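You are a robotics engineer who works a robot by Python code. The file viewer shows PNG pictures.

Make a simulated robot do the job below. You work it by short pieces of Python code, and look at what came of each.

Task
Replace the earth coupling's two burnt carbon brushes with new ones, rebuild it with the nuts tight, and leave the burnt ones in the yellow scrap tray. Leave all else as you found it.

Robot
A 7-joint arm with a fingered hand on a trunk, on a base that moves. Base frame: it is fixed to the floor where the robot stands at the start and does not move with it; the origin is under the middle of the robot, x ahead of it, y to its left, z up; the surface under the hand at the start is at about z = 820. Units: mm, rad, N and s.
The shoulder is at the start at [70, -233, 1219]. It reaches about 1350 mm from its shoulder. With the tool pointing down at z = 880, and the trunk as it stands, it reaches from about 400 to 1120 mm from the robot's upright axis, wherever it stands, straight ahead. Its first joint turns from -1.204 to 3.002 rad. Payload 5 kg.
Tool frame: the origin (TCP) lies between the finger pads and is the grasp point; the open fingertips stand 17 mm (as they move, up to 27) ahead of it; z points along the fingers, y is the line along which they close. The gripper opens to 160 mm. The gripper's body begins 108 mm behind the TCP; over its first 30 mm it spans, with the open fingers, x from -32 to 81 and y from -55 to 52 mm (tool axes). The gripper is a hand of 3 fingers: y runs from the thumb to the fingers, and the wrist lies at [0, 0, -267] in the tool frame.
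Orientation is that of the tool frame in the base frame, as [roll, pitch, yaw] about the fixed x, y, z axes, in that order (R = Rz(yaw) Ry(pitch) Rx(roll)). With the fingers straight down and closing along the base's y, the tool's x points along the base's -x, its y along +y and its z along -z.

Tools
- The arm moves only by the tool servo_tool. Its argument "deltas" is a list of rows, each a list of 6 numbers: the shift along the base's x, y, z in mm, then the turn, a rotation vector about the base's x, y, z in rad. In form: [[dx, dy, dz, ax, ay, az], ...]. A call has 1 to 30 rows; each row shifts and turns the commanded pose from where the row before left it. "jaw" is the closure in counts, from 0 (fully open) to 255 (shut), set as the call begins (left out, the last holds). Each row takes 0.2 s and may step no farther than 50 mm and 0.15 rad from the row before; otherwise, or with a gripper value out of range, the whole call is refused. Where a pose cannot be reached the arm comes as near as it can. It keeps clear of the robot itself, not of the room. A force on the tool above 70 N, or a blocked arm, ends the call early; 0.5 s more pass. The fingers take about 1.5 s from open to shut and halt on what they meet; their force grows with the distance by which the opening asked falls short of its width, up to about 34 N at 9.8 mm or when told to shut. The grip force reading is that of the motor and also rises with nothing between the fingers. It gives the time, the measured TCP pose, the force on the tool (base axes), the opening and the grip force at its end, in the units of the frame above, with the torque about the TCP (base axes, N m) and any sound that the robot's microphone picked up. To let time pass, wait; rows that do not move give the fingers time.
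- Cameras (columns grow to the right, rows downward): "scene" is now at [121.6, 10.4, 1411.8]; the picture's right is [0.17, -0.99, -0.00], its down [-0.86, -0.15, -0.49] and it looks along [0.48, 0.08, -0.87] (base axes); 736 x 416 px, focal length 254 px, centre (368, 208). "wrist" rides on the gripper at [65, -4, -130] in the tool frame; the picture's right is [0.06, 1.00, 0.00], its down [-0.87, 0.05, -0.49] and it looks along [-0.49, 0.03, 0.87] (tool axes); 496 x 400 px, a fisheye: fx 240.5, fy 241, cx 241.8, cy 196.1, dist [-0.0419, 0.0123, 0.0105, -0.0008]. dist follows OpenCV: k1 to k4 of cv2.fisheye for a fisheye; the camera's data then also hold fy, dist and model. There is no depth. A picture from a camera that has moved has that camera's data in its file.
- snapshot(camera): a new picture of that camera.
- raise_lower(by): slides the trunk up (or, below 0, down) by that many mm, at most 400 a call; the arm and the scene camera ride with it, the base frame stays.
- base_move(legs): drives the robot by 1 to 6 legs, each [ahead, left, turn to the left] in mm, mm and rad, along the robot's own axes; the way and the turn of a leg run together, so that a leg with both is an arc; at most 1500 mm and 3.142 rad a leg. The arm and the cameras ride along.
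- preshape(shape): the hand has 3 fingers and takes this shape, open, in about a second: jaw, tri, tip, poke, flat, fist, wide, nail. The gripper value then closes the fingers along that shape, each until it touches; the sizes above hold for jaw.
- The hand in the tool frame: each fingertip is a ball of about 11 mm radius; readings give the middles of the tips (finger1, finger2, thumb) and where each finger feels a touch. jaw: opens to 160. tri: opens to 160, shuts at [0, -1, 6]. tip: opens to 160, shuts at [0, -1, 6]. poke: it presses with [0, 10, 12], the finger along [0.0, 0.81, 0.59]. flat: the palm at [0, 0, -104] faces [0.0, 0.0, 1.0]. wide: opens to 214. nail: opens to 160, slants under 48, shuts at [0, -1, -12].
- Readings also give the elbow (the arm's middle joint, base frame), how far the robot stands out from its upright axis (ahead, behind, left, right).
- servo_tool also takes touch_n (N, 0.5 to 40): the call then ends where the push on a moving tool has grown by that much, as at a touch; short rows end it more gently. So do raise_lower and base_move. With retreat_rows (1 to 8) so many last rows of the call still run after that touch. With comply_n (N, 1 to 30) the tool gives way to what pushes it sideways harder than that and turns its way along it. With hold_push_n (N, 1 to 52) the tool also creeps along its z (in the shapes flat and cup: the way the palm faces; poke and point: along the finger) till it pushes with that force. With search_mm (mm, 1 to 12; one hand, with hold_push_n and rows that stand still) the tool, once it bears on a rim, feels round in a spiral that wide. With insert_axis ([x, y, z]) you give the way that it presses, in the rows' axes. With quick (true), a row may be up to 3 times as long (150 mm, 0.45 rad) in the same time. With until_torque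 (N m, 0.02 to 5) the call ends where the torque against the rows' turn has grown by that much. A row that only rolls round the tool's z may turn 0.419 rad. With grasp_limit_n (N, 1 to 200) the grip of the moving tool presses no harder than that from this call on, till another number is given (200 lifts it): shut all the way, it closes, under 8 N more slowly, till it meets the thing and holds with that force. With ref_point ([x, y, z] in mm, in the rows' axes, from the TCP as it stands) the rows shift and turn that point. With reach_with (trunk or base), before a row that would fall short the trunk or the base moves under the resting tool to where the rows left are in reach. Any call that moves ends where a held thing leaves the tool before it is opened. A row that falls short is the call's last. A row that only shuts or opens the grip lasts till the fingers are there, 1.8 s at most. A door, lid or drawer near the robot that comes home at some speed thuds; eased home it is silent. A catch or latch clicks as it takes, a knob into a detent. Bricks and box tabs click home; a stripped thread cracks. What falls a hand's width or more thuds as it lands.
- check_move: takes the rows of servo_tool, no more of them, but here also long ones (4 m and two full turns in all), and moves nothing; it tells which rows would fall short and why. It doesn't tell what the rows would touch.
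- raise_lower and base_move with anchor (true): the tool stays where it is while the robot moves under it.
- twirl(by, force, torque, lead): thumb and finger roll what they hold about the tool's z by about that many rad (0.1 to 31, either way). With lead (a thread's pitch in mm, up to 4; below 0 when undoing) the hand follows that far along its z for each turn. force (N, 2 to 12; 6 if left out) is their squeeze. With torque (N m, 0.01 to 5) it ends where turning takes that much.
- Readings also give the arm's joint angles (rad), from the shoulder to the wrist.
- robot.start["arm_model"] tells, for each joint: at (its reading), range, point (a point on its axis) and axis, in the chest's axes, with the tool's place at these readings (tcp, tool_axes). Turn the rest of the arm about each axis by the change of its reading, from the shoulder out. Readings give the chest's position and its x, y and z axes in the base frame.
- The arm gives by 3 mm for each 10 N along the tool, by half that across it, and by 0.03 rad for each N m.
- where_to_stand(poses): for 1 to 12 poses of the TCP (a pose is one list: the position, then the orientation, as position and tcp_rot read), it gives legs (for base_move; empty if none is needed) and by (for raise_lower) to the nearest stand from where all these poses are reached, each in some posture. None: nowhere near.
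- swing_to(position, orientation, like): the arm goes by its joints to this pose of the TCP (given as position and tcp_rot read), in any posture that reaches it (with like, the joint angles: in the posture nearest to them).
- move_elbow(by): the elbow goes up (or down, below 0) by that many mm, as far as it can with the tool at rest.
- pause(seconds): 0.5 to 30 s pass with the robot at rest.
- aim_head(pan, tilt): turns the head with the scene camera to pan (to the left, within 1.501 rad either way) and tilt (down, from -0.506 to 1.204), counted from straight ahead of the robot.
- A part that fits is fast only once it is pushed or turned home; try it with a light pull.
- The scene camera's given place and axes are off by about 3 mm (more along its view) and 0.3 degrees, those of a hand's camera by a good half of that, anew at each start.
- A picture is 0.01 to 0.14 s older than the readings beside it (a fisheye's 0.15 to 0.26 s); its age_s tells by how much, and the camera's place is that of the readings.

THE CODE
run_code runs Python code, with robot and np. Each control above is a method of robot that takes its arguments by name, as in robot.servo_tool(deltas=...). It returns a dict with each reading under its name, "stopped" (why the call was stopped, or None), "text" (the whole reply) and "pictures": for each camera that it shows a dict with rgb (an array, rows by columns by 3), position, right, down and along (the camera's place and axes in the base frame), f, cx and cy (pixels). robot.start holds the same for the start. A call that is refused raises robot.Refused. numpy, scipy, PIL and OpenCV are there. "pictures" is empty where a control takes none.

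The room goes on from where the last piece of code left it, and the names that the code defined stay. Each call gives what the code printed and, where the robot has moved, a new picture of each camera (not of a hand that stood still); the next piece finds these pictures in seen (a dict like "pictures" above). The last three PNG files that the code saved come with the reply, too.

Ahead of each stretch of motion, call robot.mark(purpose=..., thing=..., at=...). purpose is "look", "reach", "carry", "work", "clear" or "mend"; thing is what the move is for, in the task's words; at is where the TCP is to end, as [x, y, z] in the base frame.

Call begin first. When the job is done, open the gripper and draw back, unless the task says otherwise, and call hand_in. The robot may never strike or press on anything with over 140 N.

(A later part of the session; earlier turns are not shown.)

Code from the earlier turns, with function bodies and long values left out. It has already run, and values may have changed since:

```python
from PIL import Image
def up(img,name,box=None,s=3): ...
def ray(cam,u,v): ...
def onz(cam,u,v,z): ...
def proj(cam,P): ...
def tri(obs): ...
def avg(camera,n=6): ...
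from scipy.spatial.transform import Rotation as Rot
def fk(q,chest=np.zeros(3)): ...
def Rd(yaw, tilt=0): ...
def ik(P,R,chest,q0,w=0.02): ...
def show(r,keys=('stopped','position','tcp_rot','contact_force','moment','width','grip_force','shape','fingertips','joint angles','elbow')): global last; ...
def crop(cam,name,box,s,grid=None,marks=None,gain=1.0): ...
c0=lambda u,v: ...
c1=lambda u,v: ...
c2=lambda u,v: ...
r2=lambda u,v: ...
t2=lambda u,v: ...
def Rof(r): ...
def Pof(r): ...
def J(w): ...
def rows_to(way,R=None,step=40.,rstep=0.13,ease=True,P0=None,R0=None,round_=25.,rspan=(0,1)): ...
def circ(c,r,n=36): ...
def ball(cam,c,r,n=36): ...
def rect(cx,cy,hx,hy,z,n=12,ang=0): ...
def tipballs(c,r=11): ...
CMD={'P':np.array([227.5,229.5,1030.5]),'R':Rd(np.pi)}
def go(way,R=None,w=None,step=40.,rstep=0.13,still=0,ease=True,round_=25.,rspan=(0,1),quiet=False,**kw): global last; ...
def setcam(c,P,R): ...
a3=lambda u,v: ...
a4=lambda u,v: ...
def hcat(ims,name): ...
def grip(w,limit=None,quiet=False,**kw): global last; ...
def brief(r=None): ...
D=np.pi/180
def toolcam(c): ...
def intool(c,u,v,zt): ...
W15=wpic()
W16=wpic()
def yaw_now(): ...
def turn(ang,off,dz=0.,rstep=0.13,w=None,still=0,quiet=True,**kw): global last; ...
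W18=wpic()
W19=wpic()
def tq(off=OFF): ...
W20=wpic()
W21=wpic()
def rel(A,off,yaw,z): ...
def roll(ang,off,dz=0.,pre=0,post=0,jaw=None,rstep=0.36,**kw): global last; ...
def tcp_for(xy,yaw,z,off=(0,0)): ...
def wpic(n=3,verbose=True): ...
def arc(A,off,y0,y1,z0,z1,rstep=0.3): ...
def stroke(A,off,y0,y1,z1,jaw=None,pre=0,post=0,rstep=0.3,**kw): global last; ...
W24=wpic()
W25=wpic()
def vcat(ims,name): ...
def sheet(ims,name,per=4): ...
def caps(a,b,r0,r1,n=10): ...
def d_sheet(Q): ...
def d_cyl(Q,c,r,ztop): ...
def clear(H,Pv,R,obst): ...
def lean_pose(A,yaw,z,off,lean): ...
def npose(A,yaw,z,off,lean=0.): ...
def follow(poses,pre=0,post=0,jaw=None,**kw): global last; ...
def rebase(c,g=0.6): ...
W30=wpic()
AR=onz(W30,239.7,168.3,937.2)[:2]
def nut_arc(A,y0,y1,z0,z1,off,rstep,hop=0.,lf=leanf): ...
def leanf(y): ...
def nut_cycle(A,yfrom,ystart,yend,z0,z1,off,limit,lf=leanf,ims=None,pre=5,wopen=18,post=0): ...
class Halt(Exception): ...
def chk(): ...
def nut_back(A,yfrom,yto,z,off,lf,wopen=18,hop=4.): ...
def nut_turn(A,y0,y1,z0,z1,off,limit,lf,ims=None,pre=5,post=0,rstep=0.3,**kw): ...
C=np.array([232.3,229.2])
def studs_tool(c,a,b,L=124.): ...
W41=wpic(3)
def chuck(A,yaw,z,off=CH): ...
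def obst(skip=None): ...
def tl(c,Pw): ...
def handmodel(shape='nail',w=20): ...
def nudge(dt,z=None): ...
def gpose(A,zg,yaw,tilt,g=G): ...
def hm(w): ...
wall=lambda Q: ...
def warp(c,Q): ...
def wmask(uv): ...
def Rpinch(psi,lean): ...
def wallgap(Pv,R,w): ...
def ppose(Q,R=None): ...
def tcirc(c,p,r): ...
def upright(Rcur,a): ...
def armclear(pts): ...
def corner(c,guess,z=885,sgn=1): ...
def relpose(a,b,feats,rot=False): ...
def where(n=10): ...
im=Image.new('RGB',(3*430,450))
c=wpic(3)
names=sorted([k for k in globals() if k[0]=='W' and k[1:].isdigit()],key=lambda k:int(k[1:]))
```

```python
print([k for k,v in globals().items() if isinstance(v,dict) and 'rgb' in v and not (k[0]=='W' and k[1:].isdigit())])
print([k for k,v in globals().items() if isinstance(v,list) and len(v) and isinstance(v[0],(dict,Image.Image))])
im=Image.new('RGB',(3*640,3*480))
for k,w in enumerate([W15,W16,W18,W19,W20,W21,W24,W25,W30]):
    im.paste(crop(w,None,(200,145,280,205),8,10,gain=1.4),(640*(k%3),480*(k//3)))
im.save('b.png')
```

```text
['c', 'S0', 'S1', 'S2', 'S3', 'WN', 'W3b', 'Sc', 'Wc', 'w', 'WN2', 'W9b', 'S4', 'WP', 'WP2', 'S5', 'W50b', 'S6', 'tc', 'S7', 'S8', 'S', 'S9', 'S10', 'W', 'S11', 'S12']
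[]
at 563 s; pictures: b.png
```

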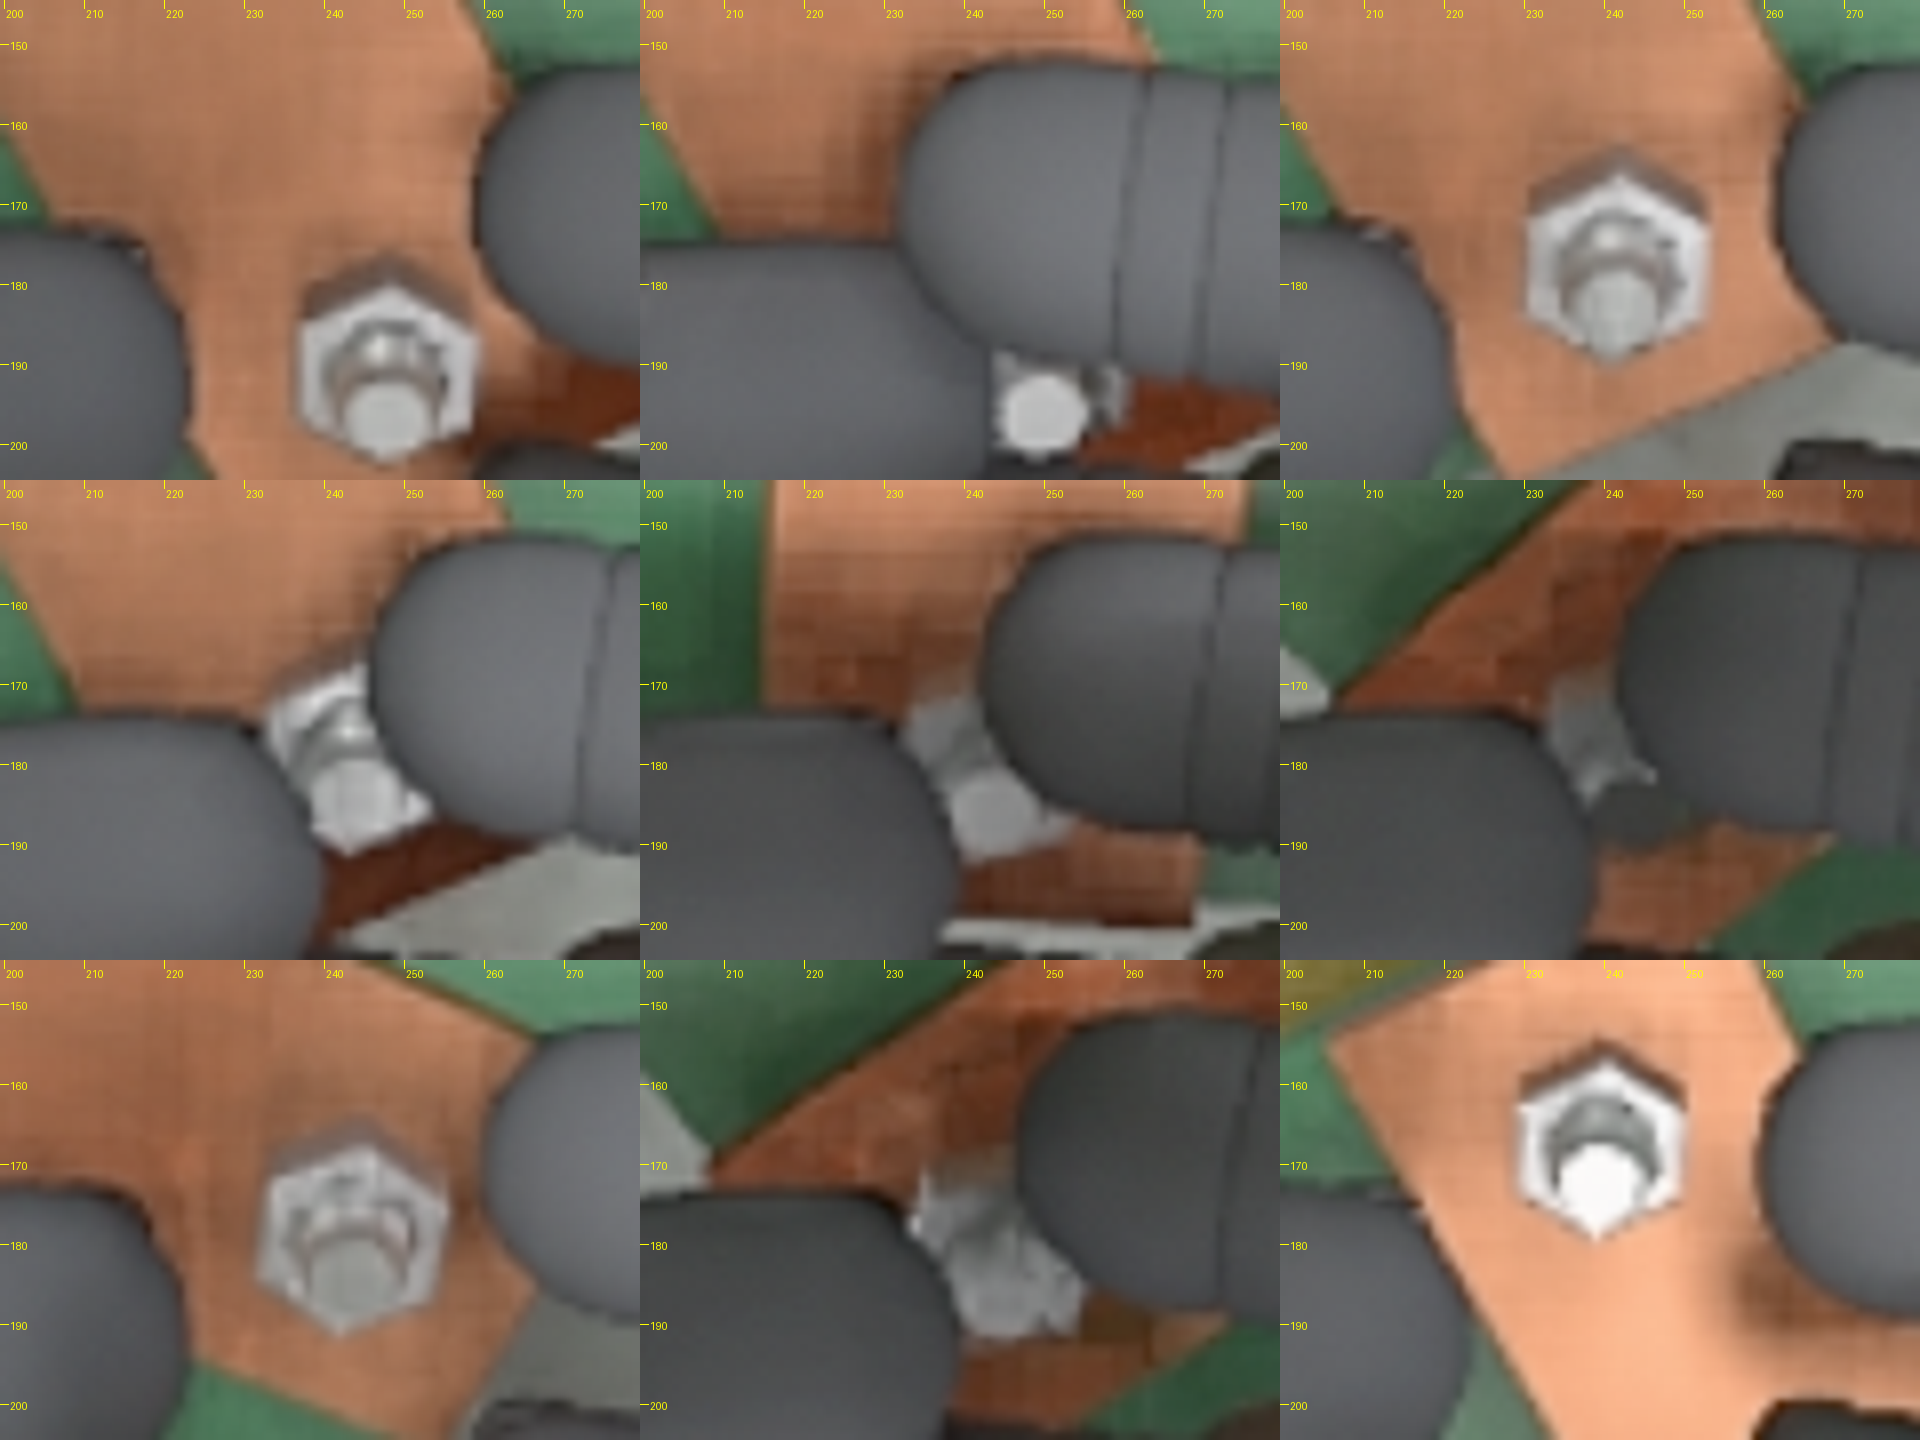

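```python
im=Image.new('RGB',(3*640,2*640))
for k,n in enumerate(['WN','WN2','WP','WP2','Wc','W']):
    w=globals()[n]
    try: print(n,w.get('Pm',w.get('P')).round(1),(Rot.from_matrix(w['R']).as_euler('xyz')/D).round(1),w.get('tips'))
    except Exception as e: print(n,'-')
    im.paste(crop(w,None,(200,135,280,215),8,10,gain=1.4),(640*(k%3),640*(k//3)))
im.save('b.png')
```

```text
WN [189.8 436.8 870.5] [179.8   0.3 -89.9] [[14.6, 21.6, -12.4], [-14.4, 20.9, -12.0], [-0.2, -23.4, -12.9]]
WN2 [192.2 490.4 900. ] [-179.7    0.1  -90. ] [[14.4, 21.6, -10.5], [-15.3, 21.5, -12.0], [0.5, -23.4, -12.7]]
WP [238.4 612.5 839.3] [179.9  -0.  -90. ] [[14.4, 46.5, 6.1], [-15.2, 47.4, 5.8], [-0.4, -49.8, 5.0]]
WP2 [238.1 612.4 887. ] [179.8   0.1 -89.9] [[14.7, 58.7, 6.9], [-15.1, 58.0, 5.9], [-0.1, -59.9, 4.6]]
Wc [232.5 229.7 974.4] [180.   0. 180.] [[15.2, 21.9, -12.4], [-15.1, 22.6, -11.7], [-0.1, -25.2, -13.5]]
W [252.6 259.5 926.3] [178.3   0.7  63.1] [[14.5, 10.2, 6.6], [-15.2, 10.2, 6.1], [0.7, -13.1, 4.7]]
at 563 s; pictures: b.png
```

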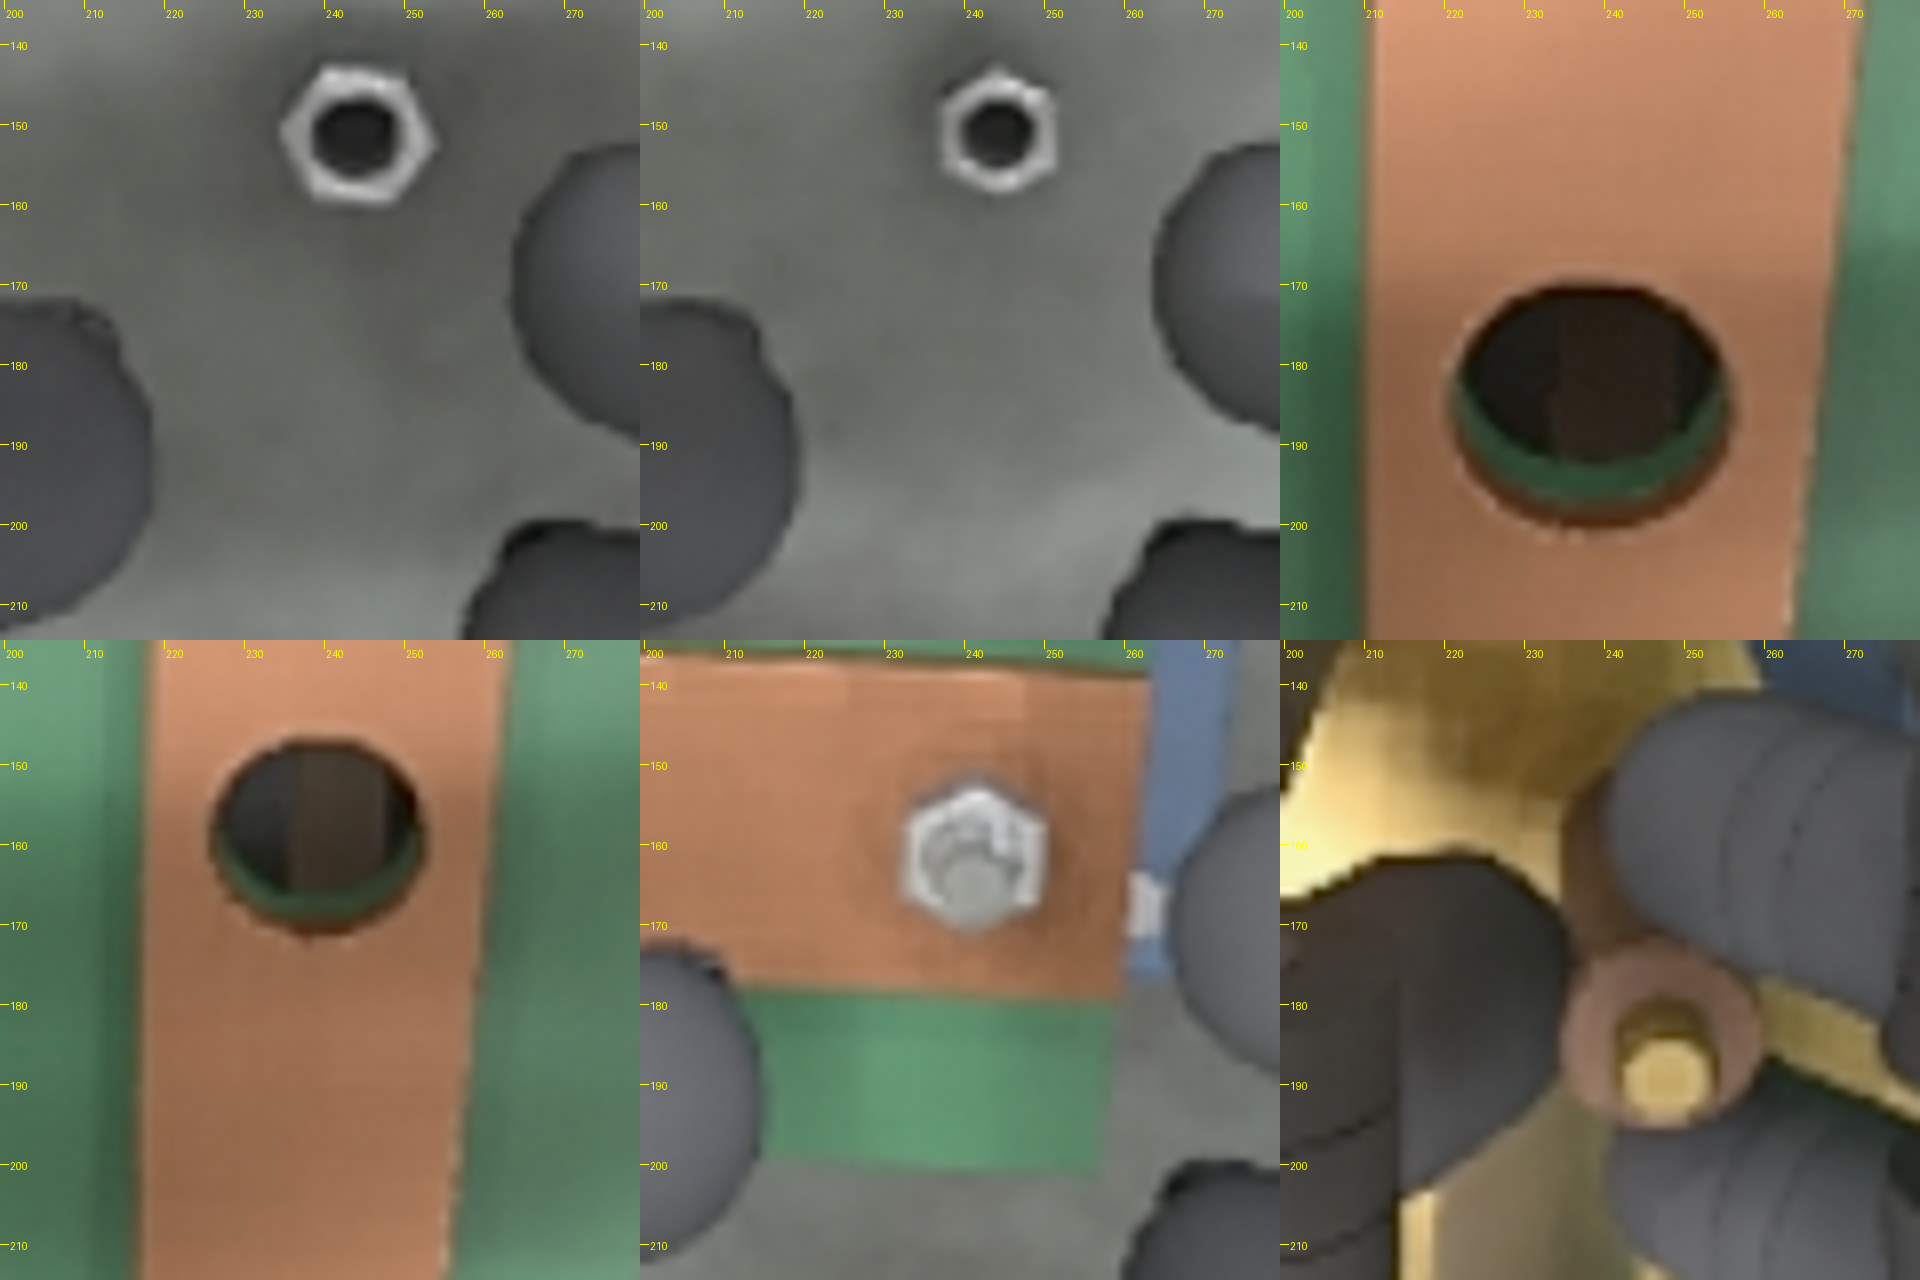

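```python
last=robot.preshape(shape='nail'); brief(); chk(); print(last['fingertips'])
OFF=(7.8,-0.6)
N1=np.array([187.3,431.9])
Pn=tcp_for(N1,270*D,872,OFF); print(Pn)
robot.mark(purpose='reach',thing='left nut',at=[float(Pn[0]),float(Pn[1]),820])
go([[230,250,958],[215,345,958],Pn],step=45,round_=45,quiet=True); brief(); chk()
c=wpic(4); W127=c
crop(c,'a.png',(200,110,290,200),10,10,marks=[[*N1,827.2]],gain=1.3)
```

```text
t 563.6 P [231.3, 230.4, 930.0] rot [-3.141, 0.0, -1.569] F [-0.4, 0.6, -0.3] M [0.03, 0.03, -0.01] w 159.9 g 0.1 []
[[14.8, 90.2, 6.7], [-15.4, 90.0, 6.9], [-0.4, -90.6, 4.7]]
[187.9 438.4 872. ]
t 565.7 P [185.8, 439.4, 869.5] rot [3.14, 0.0, -1.569] F [-0.6, -0.2, -0.9] M [-0.01, -0.02, -0.01] w 159.2 g 0.2 []
TCP meas [185.6 439.5 869. ] cmd [187.9 438.4 872. ]
at 566 s; pictures: scene, wrist, a.png
```

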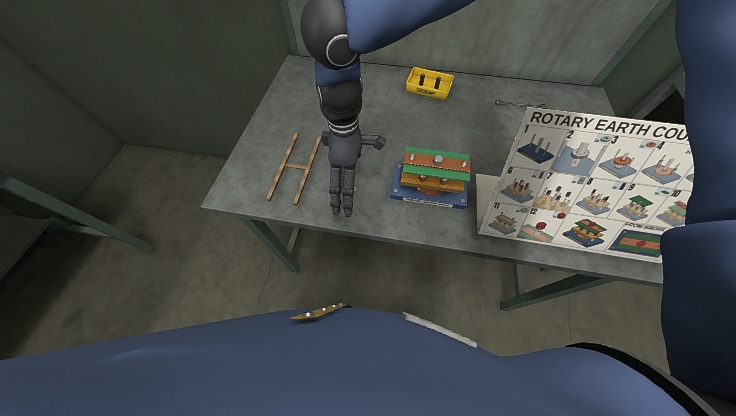

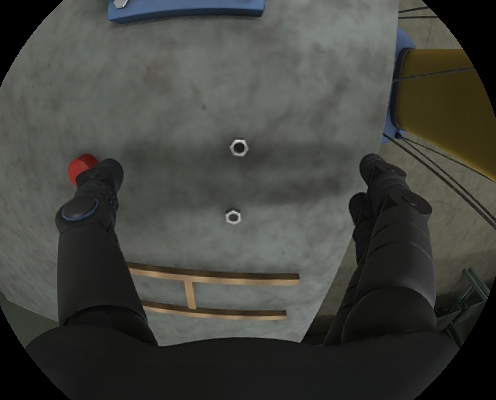

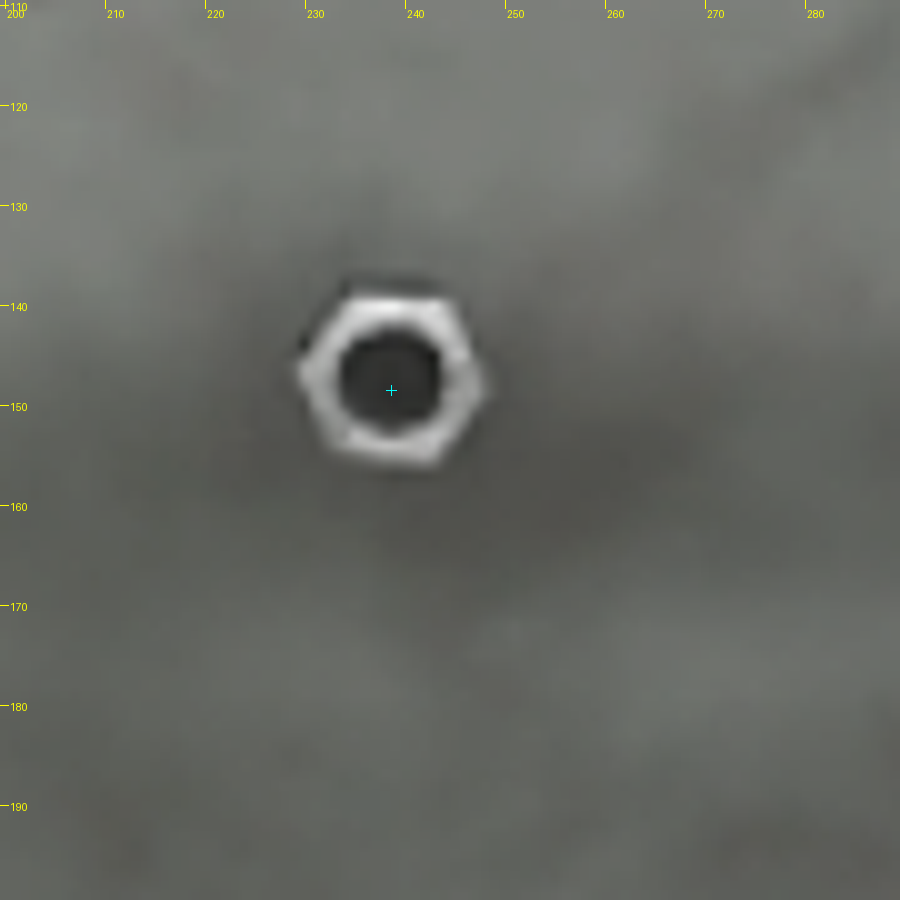

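```python
p=onz(c,238.6,147.4,827.2); print(p); N1=p[:2]
Pn=tcp_for(N1,270*D,832,OFF)+np.array([1.5,-0.7,0]); P0=CMD['P'].copy()
zs=[871,869.5,867.5,865,862,859,855,849,842,836,832]
poses=[(np.r_[P0[:2]+(Pn[:2]-P0[:2])*min(1,(i+1)/5),z],Rd(270*D)) for i,z in enumerate(zs)]
follow(poses,jaw=J(22)); brief(); chk(); print(last['fingertips'])
c=wpic(4); W128=c
crop(c,'a.png',(200,130,290,220),10,10,marks=[[*N1,827.2]],gain=1.3)
```

```text
[187.362 430.961 827.2  ]
t 568.3 P [189.7, 437.9, 831.9] rot [3.14, 0.0, -1.569] F [0.3, -1.0, -1.0] M [-0.02, -0.02, 0.0] w 26.2 g 0.1 []
[[15.2, 22.1, -12.8], [-15.3, 22.6, -11.0], [0.3, -27.1, -12.6]]
TCP meas [189.4 436.9 831.2] cmd [189.5 436.8 832. ]
at 568 s; pictures: scene, wrist, a.png
```

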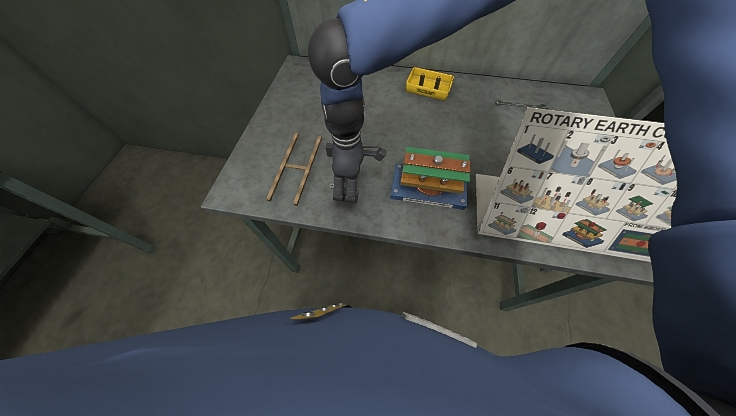

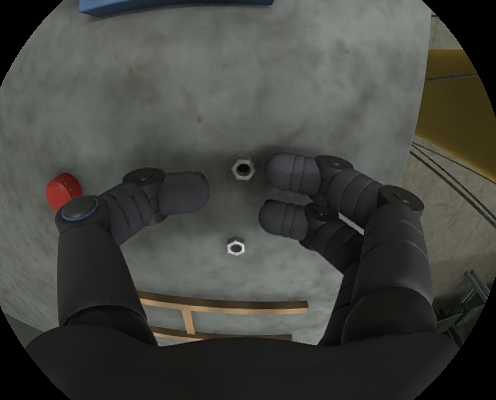

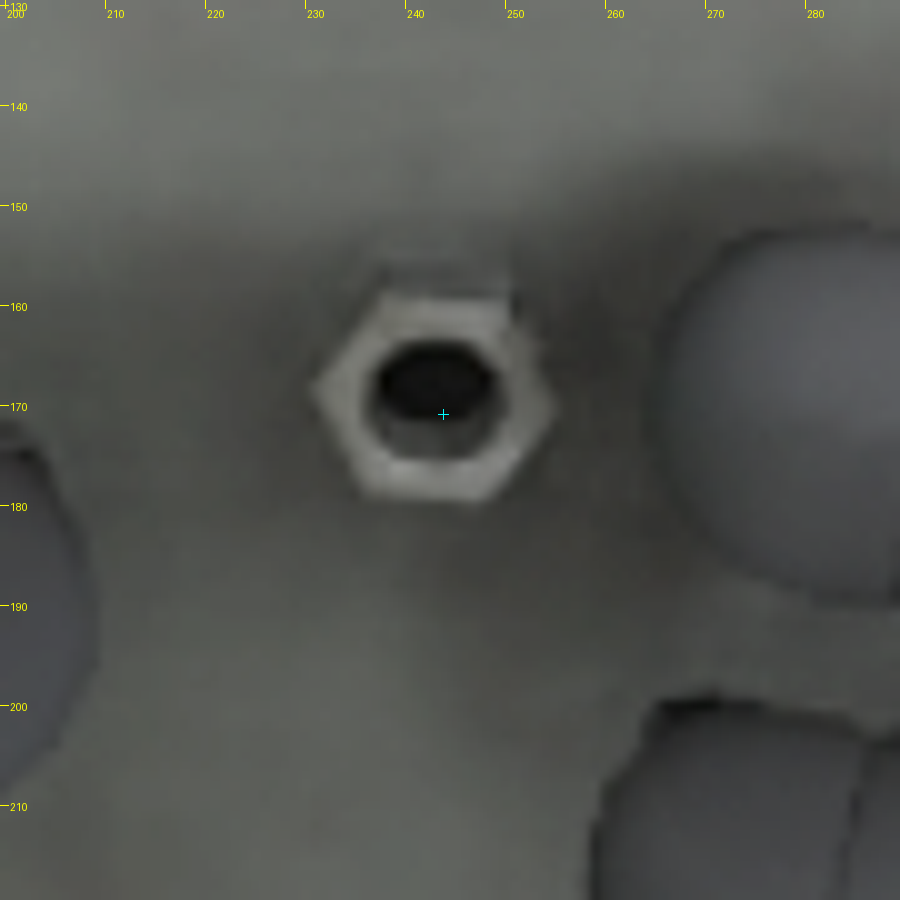

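```python
print('now',intool(c,243.0,169.4,831.2-827.2))
print('W18',intool(W18,241.8,177.8,931.3-937.3),'W19',intool(W19,243,178.7,931.2-937.3),'W24',intool(W24,243.5,179.3,930.4-937.5))
print(last['text'])
```

```text
now [8.253 0.288 4.   ]
W18 [ 7.27 -0.38 -6.  ] W19 [ 6.796  0.334 -6.1  ] W24 [ 6.909  0.605 -7.1  ]
time_s: 568.3
position: [189.7, 437.9, 831.9]
tcp_rot: [3.14, 0.0, -1.569]
contact_force: [0.3, -1.0, -1.0]
moment: [-0.02, -0.02, 0.0]
width: 26.2
grip_force: 0.1
shape: nail
fingertips: [[15.2, 22.1, -12.8], [-15.3, 22.6, -11.0], [0.3, -27.1, -12.6]]
joint angles: [1.871, 0.089, -1.943, 2.143, -1.127, 0.068, 0.452]
elbow: [296.7, 72.5, 1374.1]
joints allow a turn about the tool's z of: [2.618, -3.491]
trunk travel left (down, up): [-611.0, 329.0]
robot x, y, heading: [-312.2, 316.5, 0.009]
stands out: [707.0, 280.0, 280.0, 346.0]
chest position: [-308.8, 311.5, 1221.1]
chest axes: [[0.9999, 0.0091, -0.0045], [-0.0091, 1.0, 0.0016], [0.0045, -0.0015, 1.0]]
head pan, tilt: [0.169, 1.054]
at 568 s; pictures: none, as the robot has not moved
```

```python
Pn=nudge((0.7,0.7),826)
go([Pn,np.r_[Pn[:2],816.5]],step=2.5,ease=False,round_=1,touch_n=2.5,w=21,quiet=True); brief(); print(last['fingertips'])
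c=wpic(4); W129=c; CMD['P'][:2]=Pn[:2]
crop(c,'a.png',(200,130,290,220),10,10,marks=[[*N1,827.2]],gain=1.3)
```

```text
t 570.4 P [189.5, 438.8, 819.7] rot [3.14, 0.0, -1.569] F [0.7, 0.5, 0.2] M [0.03, 0.01, 0.01] w 21.2 g 0.1 ['touch: [[15.3, 20.5, -1.2], -, -]', "stopped in row 7: the force on the tool changed by as much as was asked; the commanded pose now lies on the row's line, as far along as the tool got"]
[[14.9, 21.2, -12.5], [-15.0, 21.6, -12.5], [-0.1, -23.0, -13.6]]
TCP meas [188.6 437.5 818.9] cmd [189.5 438.8 819.7]
at 570 s; pictures: scene, wrist, a.png
```

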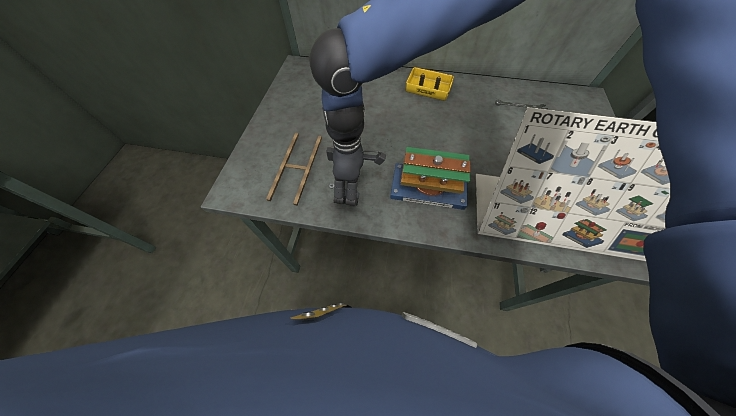

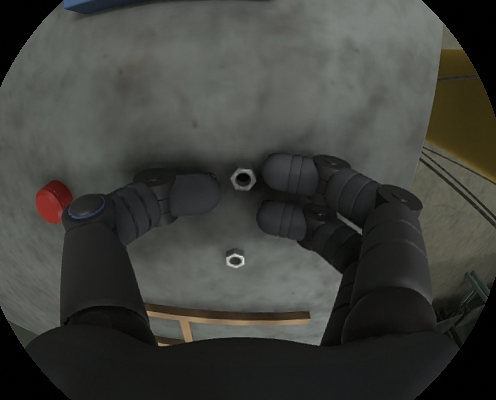

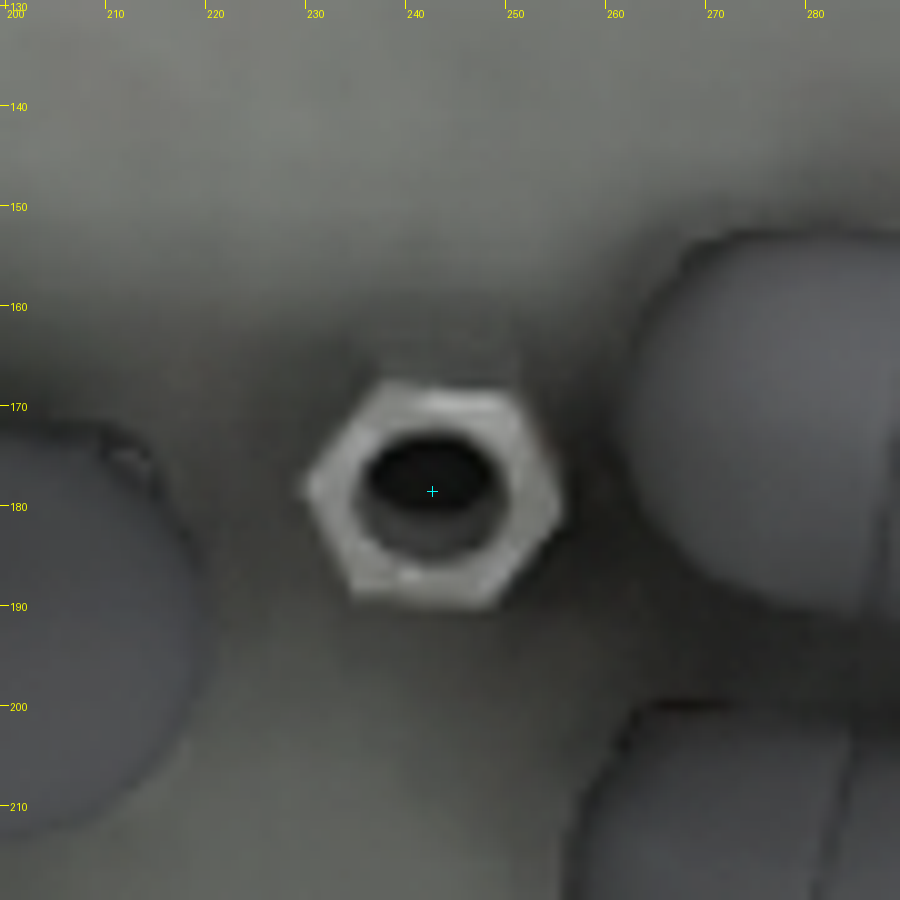

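```python
print(intool(c,242.8,179.2,-7.8))
last=robot.servo_tool(deltas=[[0,0,0.3,0,0,0]]+[[0.]*6]*6,jaw=255,grasp_limit_n=7); CMD['P'][2]+=0.3; brief(); chk(); print(last['fingertips'])
c=wpic(4); W130=c
crop(c,'a.png',(200,130,290,220),10,10,gain=1.5)
```

```text
[ 7.278  0.182 -7.8  ]
t 572.0 P [187.3, 437.0, 819.1] rot [3.14, 0.0, -1.569] F [-0.1, 0.2, 1.7] M [-0.06, 0.01, 0.03] w 3.4 g 5.2 ['mean force: [0.16, -0.14, 1.27]', 'touch: [[9.2, 5.9, -2.1], -, [4.7, -6.8, -3.1]]']
[[15.4, 14.0, -11.4], [-14.9, 8.6, -13.0], [0.2, -15.2, -13.2]]
TCP meas [187.9 436.  818.8] cmd [188.8 436.1 820. ]
at 572 s; pictures: scene, wrist, a.png
```

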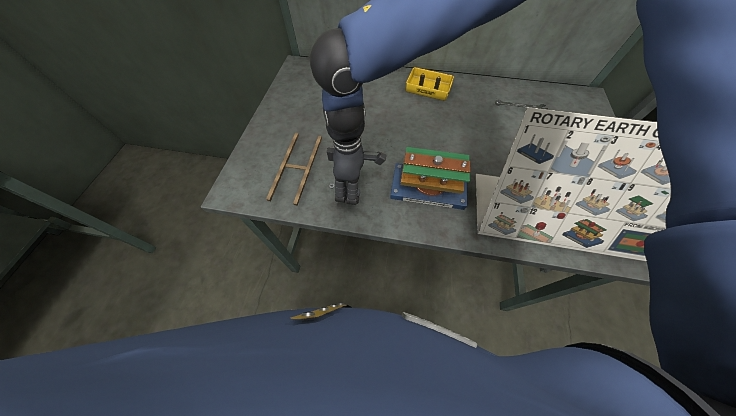

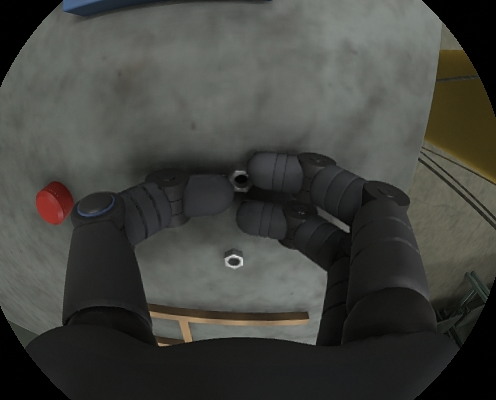

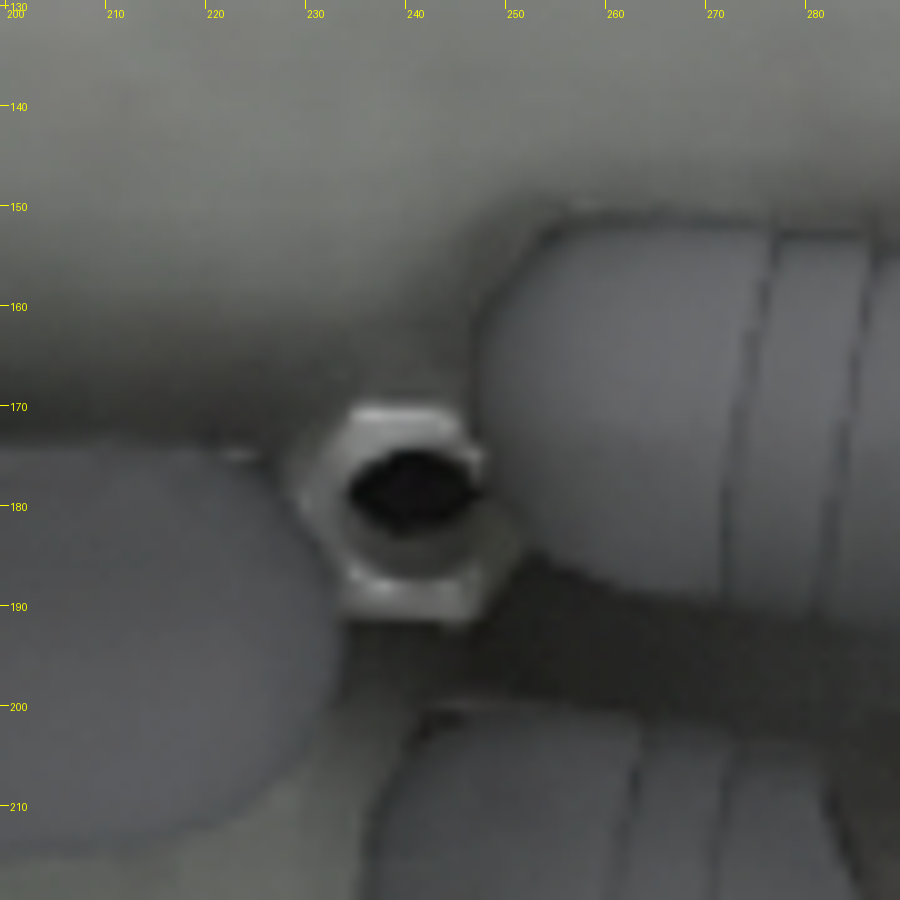

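```python
AL=np.array([232.0,290.9])
robot.mark(purpose='carry',thing='left nut',at=[float(x) for x in tcp_for(AL,322*D,935,OFF)])
last=robot.servo_tool(deltas=[[0,0,2,0,0,0],[0,0,6,0,0,0],[0,0,8,0,0,0],[0,0,8,0,0,0]]); CMD['P'][2]+=24; brief(); chk(); print(last['fingertips'])
c=wpic(4); W131=c
hcat([crop(W130,None,(215,155,265,205),14,10,gain=1.5),crop(c,None,(215,155,265,205),14,10,gain=1.5)],'a.png')
```

```text
t 573.3 P [188.8, 435.7, 841.5] rot [-3.141, 0.002, -1.569] F [-0.2, 0.2, -0.2] M [0.03, -0.02, 0.04] w 3.0 g 6.1 ['touch: [[8.7, 6.5, -2.0], -, [4.9, -6.8, -3.0]]']
[[15.4, 14.0, -11.4], [-14.9, 8.6, -13.0], [0.2, -15.2, -13.2]]
TCP meas [189.3 435.5 841.2] cmd [188.8 436.1 844. ]
at 573 s; pictures: scene, wrist, a.png
```

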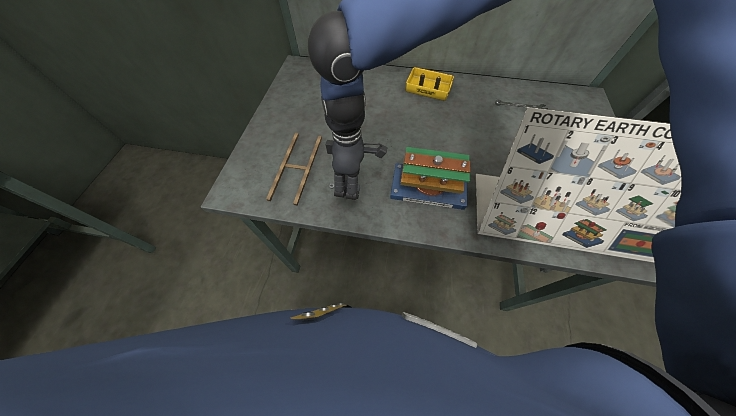

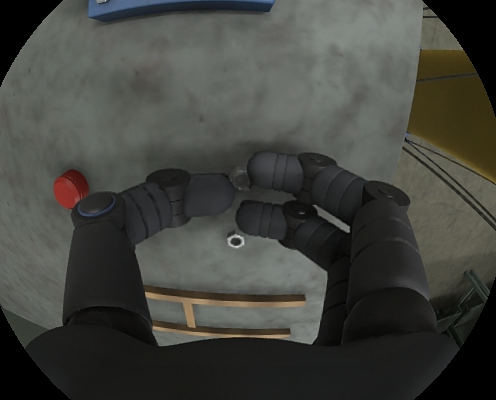

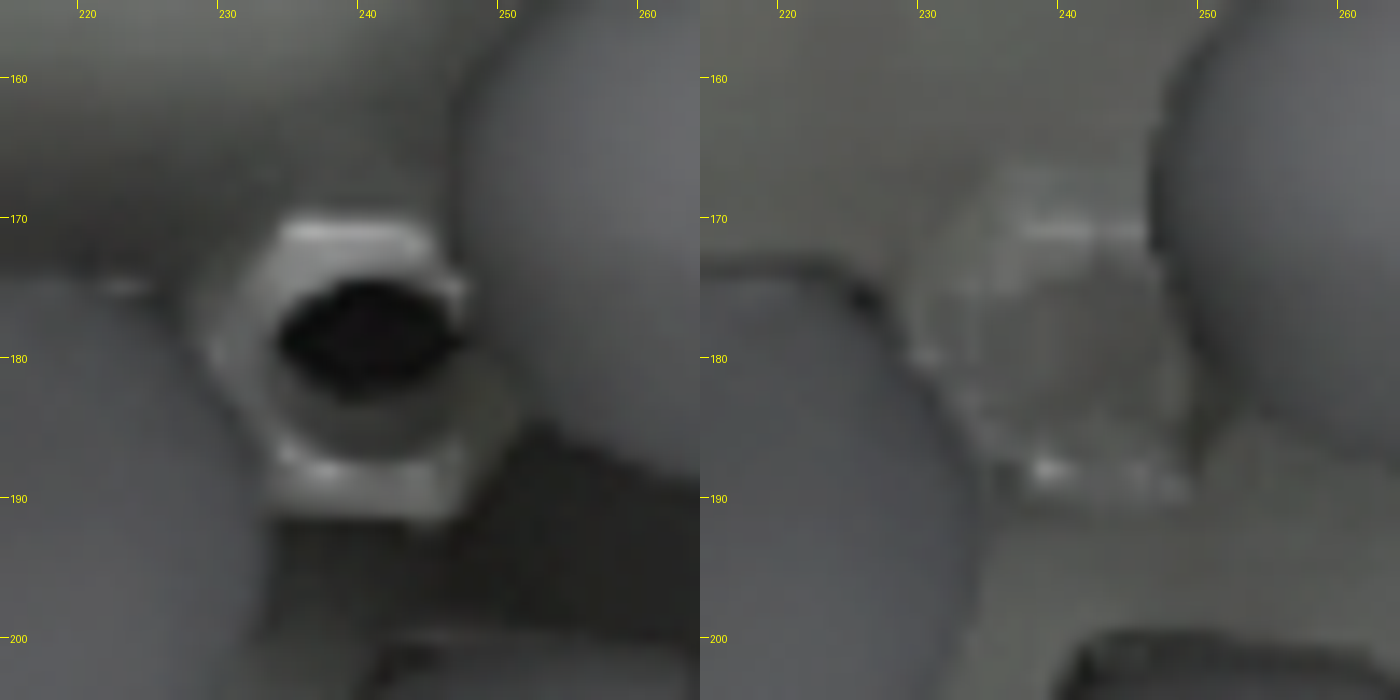

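```python
print(intool(W130,240.6,180.9,-8.0))
offN=(6.6,-1.0)
Pt=tcp_for(AL,322*D,966,offN)
go([[192,425,905],[205,370,975],Pt+[0,8,6],Pt],R=Rd(322*D),step=40,round_=40,quiet=True); brief(); chk()
c=wpic(6); W132=c
crop(c,'a.png',(210,140,270,200),14,10,marks=[[*AL,944]],gain=1.3)
```

```text
[ 6.24  -0.993 -8.   ]
t 575.5 P [228.9, 295.2, 965.2] rot [-3.133, 0.003, -0.661] F [-0.9, -1.2, 0.1] M [0.04, 0.03, 0.0] w 2.0 g 6.3 ['touch: [[8.7, 5.6, -2.1], -, [4.7, -6.2, -2.7]]']
TCP meas [228.3 294.  965.4] cmd [227.9 294.3 966. ]
at 575 s; pictures: scene, wrist, a.png
```

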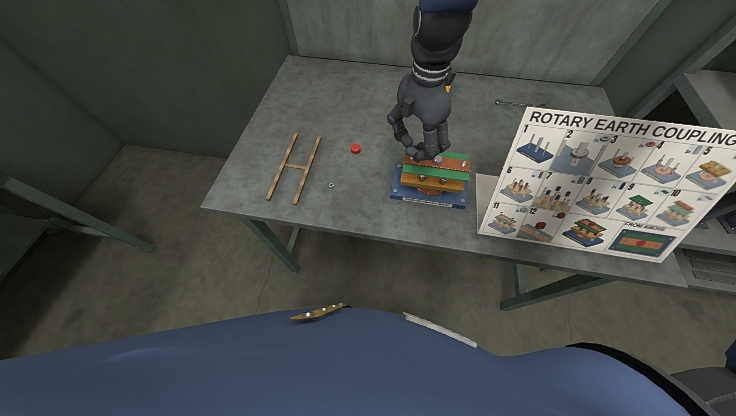

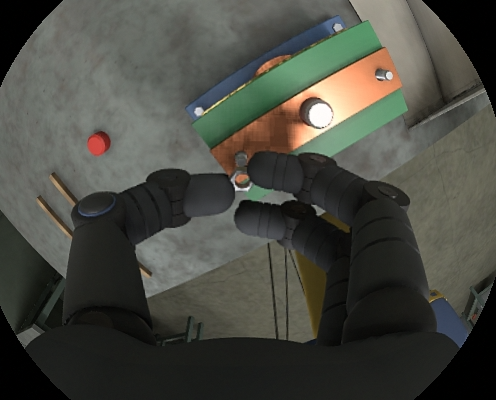

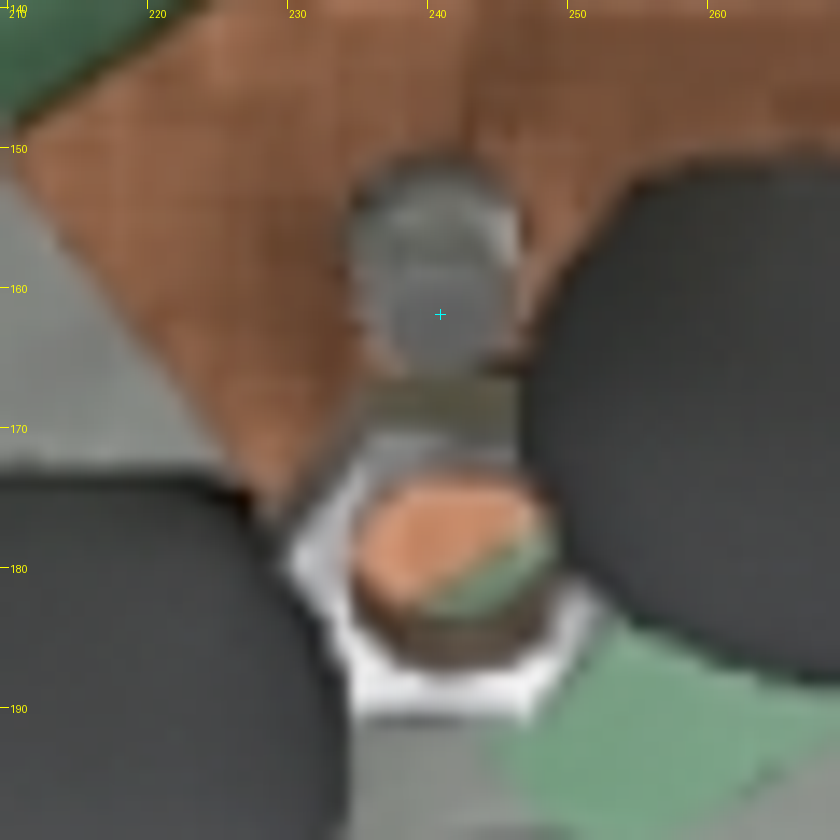

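```python
print('nut top',intool(c,242.0,180.3,-8.0),'nut bottom',intool(c,241.5,176.8,-1.5))
print('stud tip',intool(c,241.0,162.2,21.4))
print('shaft',tl(c,[*C,946.5]),'right stud',tl(c,[*AR,944]))
hcat([crop(c,None,(295,90,340,135),10,10,marks=[circ([*C,946.5],9)],gain=0.8),crop(c,None,(365,55,410,100),10,10,marks=[circ([*AR,944],3)],gain=0.8)],'a.png')
```

```text
nut top [ 6.662 -0.229 -8.   ] nut bottom [ 5.812 -0.465 -1.5  ]
stud tip [ 6.074 -0.84  21.4  ]
shaft [44.4 47.6 18.4] right stud [82.3 96.1 20.4]
at 575 s; pictures: a.png
```

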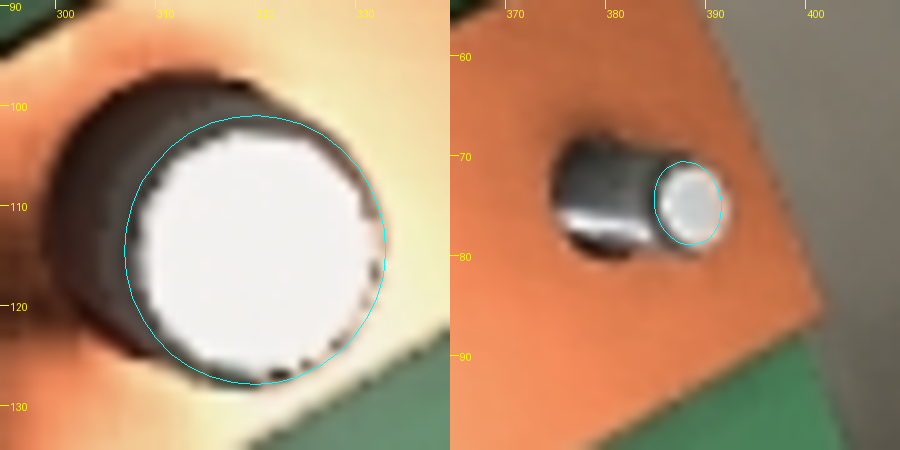

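```python
Pn=nudge((0.1,-0.3),945.5)
go([Pn],step=8,quiet=True); brief(); chk()
c=wpic(6); W133=c
feats=[(317,114,946.5,18),(388,74,944,10),(199,111,835,7),(338,27,835,7),(98,143,830,14)]
print(relpose(W132,c,feats,rot=True),relpose(W132,c,feats[:2]))
crop(c,'a.png',(210,140,270,200),14,10,marks=[[*AL,944]],gain=1.3)
```

```text
t 576.6 P [228.0, 294.5, 944.5] rot [-3.14, 0.001, -0.663] F [0.4, 0.4, -0.7] M [0.0, 0.05, -0.01] w 2.0 g 6.6 ['touch: [[9.2, 6.0, -2.1], -, [5.2, -7.0, -3.1]]']
TCP meas [228.  293.7 944.3] cmd [228.2 294.5 945.5]
(array([  0.21 ,  -0.729, -20.07 ,  -0.001,  -0.005,   0.001]), np.float64(0.1405693282305876)) (array([  0.213,  -0.803, -20.128]), np.float64(0.10187144063911546))
at 577 s; pictures: scene, wrist, a.png
```

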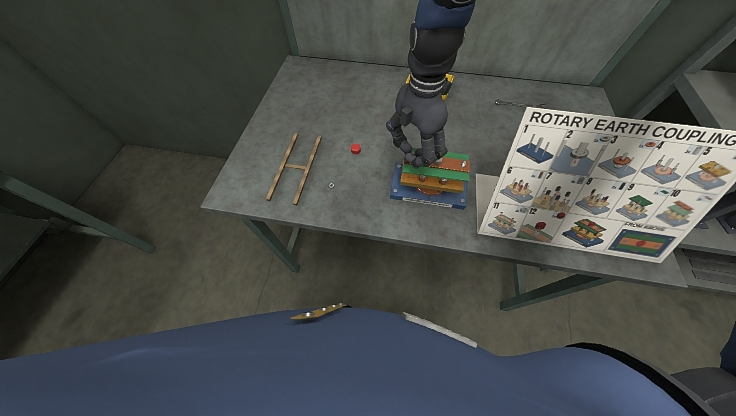

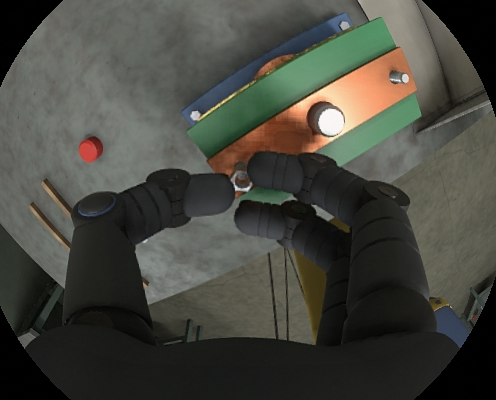

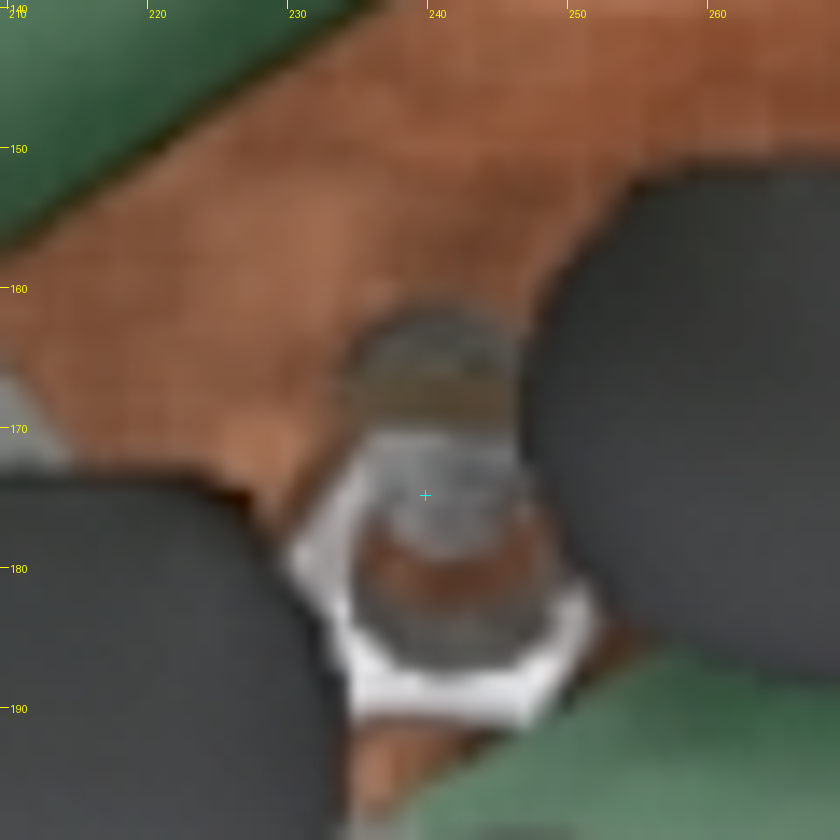

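```python
print('stud tip',intool(c,241.3,174.6,1.3))
Pn=CMD['P'].copy(); Pn[2]=933
go([Pn],step=1.5,ease=False,touch_n=2.0,quiet=True); brief(); CMD['P'][:2]=Pn[:2]
c=wpic(6); W134=c
print(relpose(W133,c,[(327,120,946.5,18),(404,77,944,10)]))
crop(c,'a.png',(210,140,270,200),14,10,marks=[[*AL,944]],gain=1.3)
```

```text
stud tip [ 5.961 -0.596  1.3  ]
t 577.7 P [228.8, 295.4, 942.9] rot [-3.14, 0.001, -0.663] F [1.2, 0.0, -0.3] M [-0.01, -0.01, 0.02] w 2.7 g 7.4 ['touch: [[8.6, 5.6, -1.6], -, [5.2, -8.0, -2.7]]', "stopped in row 3: the force on the tool changed by as much as was asked; the commanded pose now lies on the row's line, as far along as the tool got"]
TCP meas [228.3 295.3 942.3] cmd [228.2 294.5 942.9]
(array([-1.045,  0.17 , -3.943]), np.float64(0.011825336746493775))
at 578 s; pictures: scene, wrist, a.png
```

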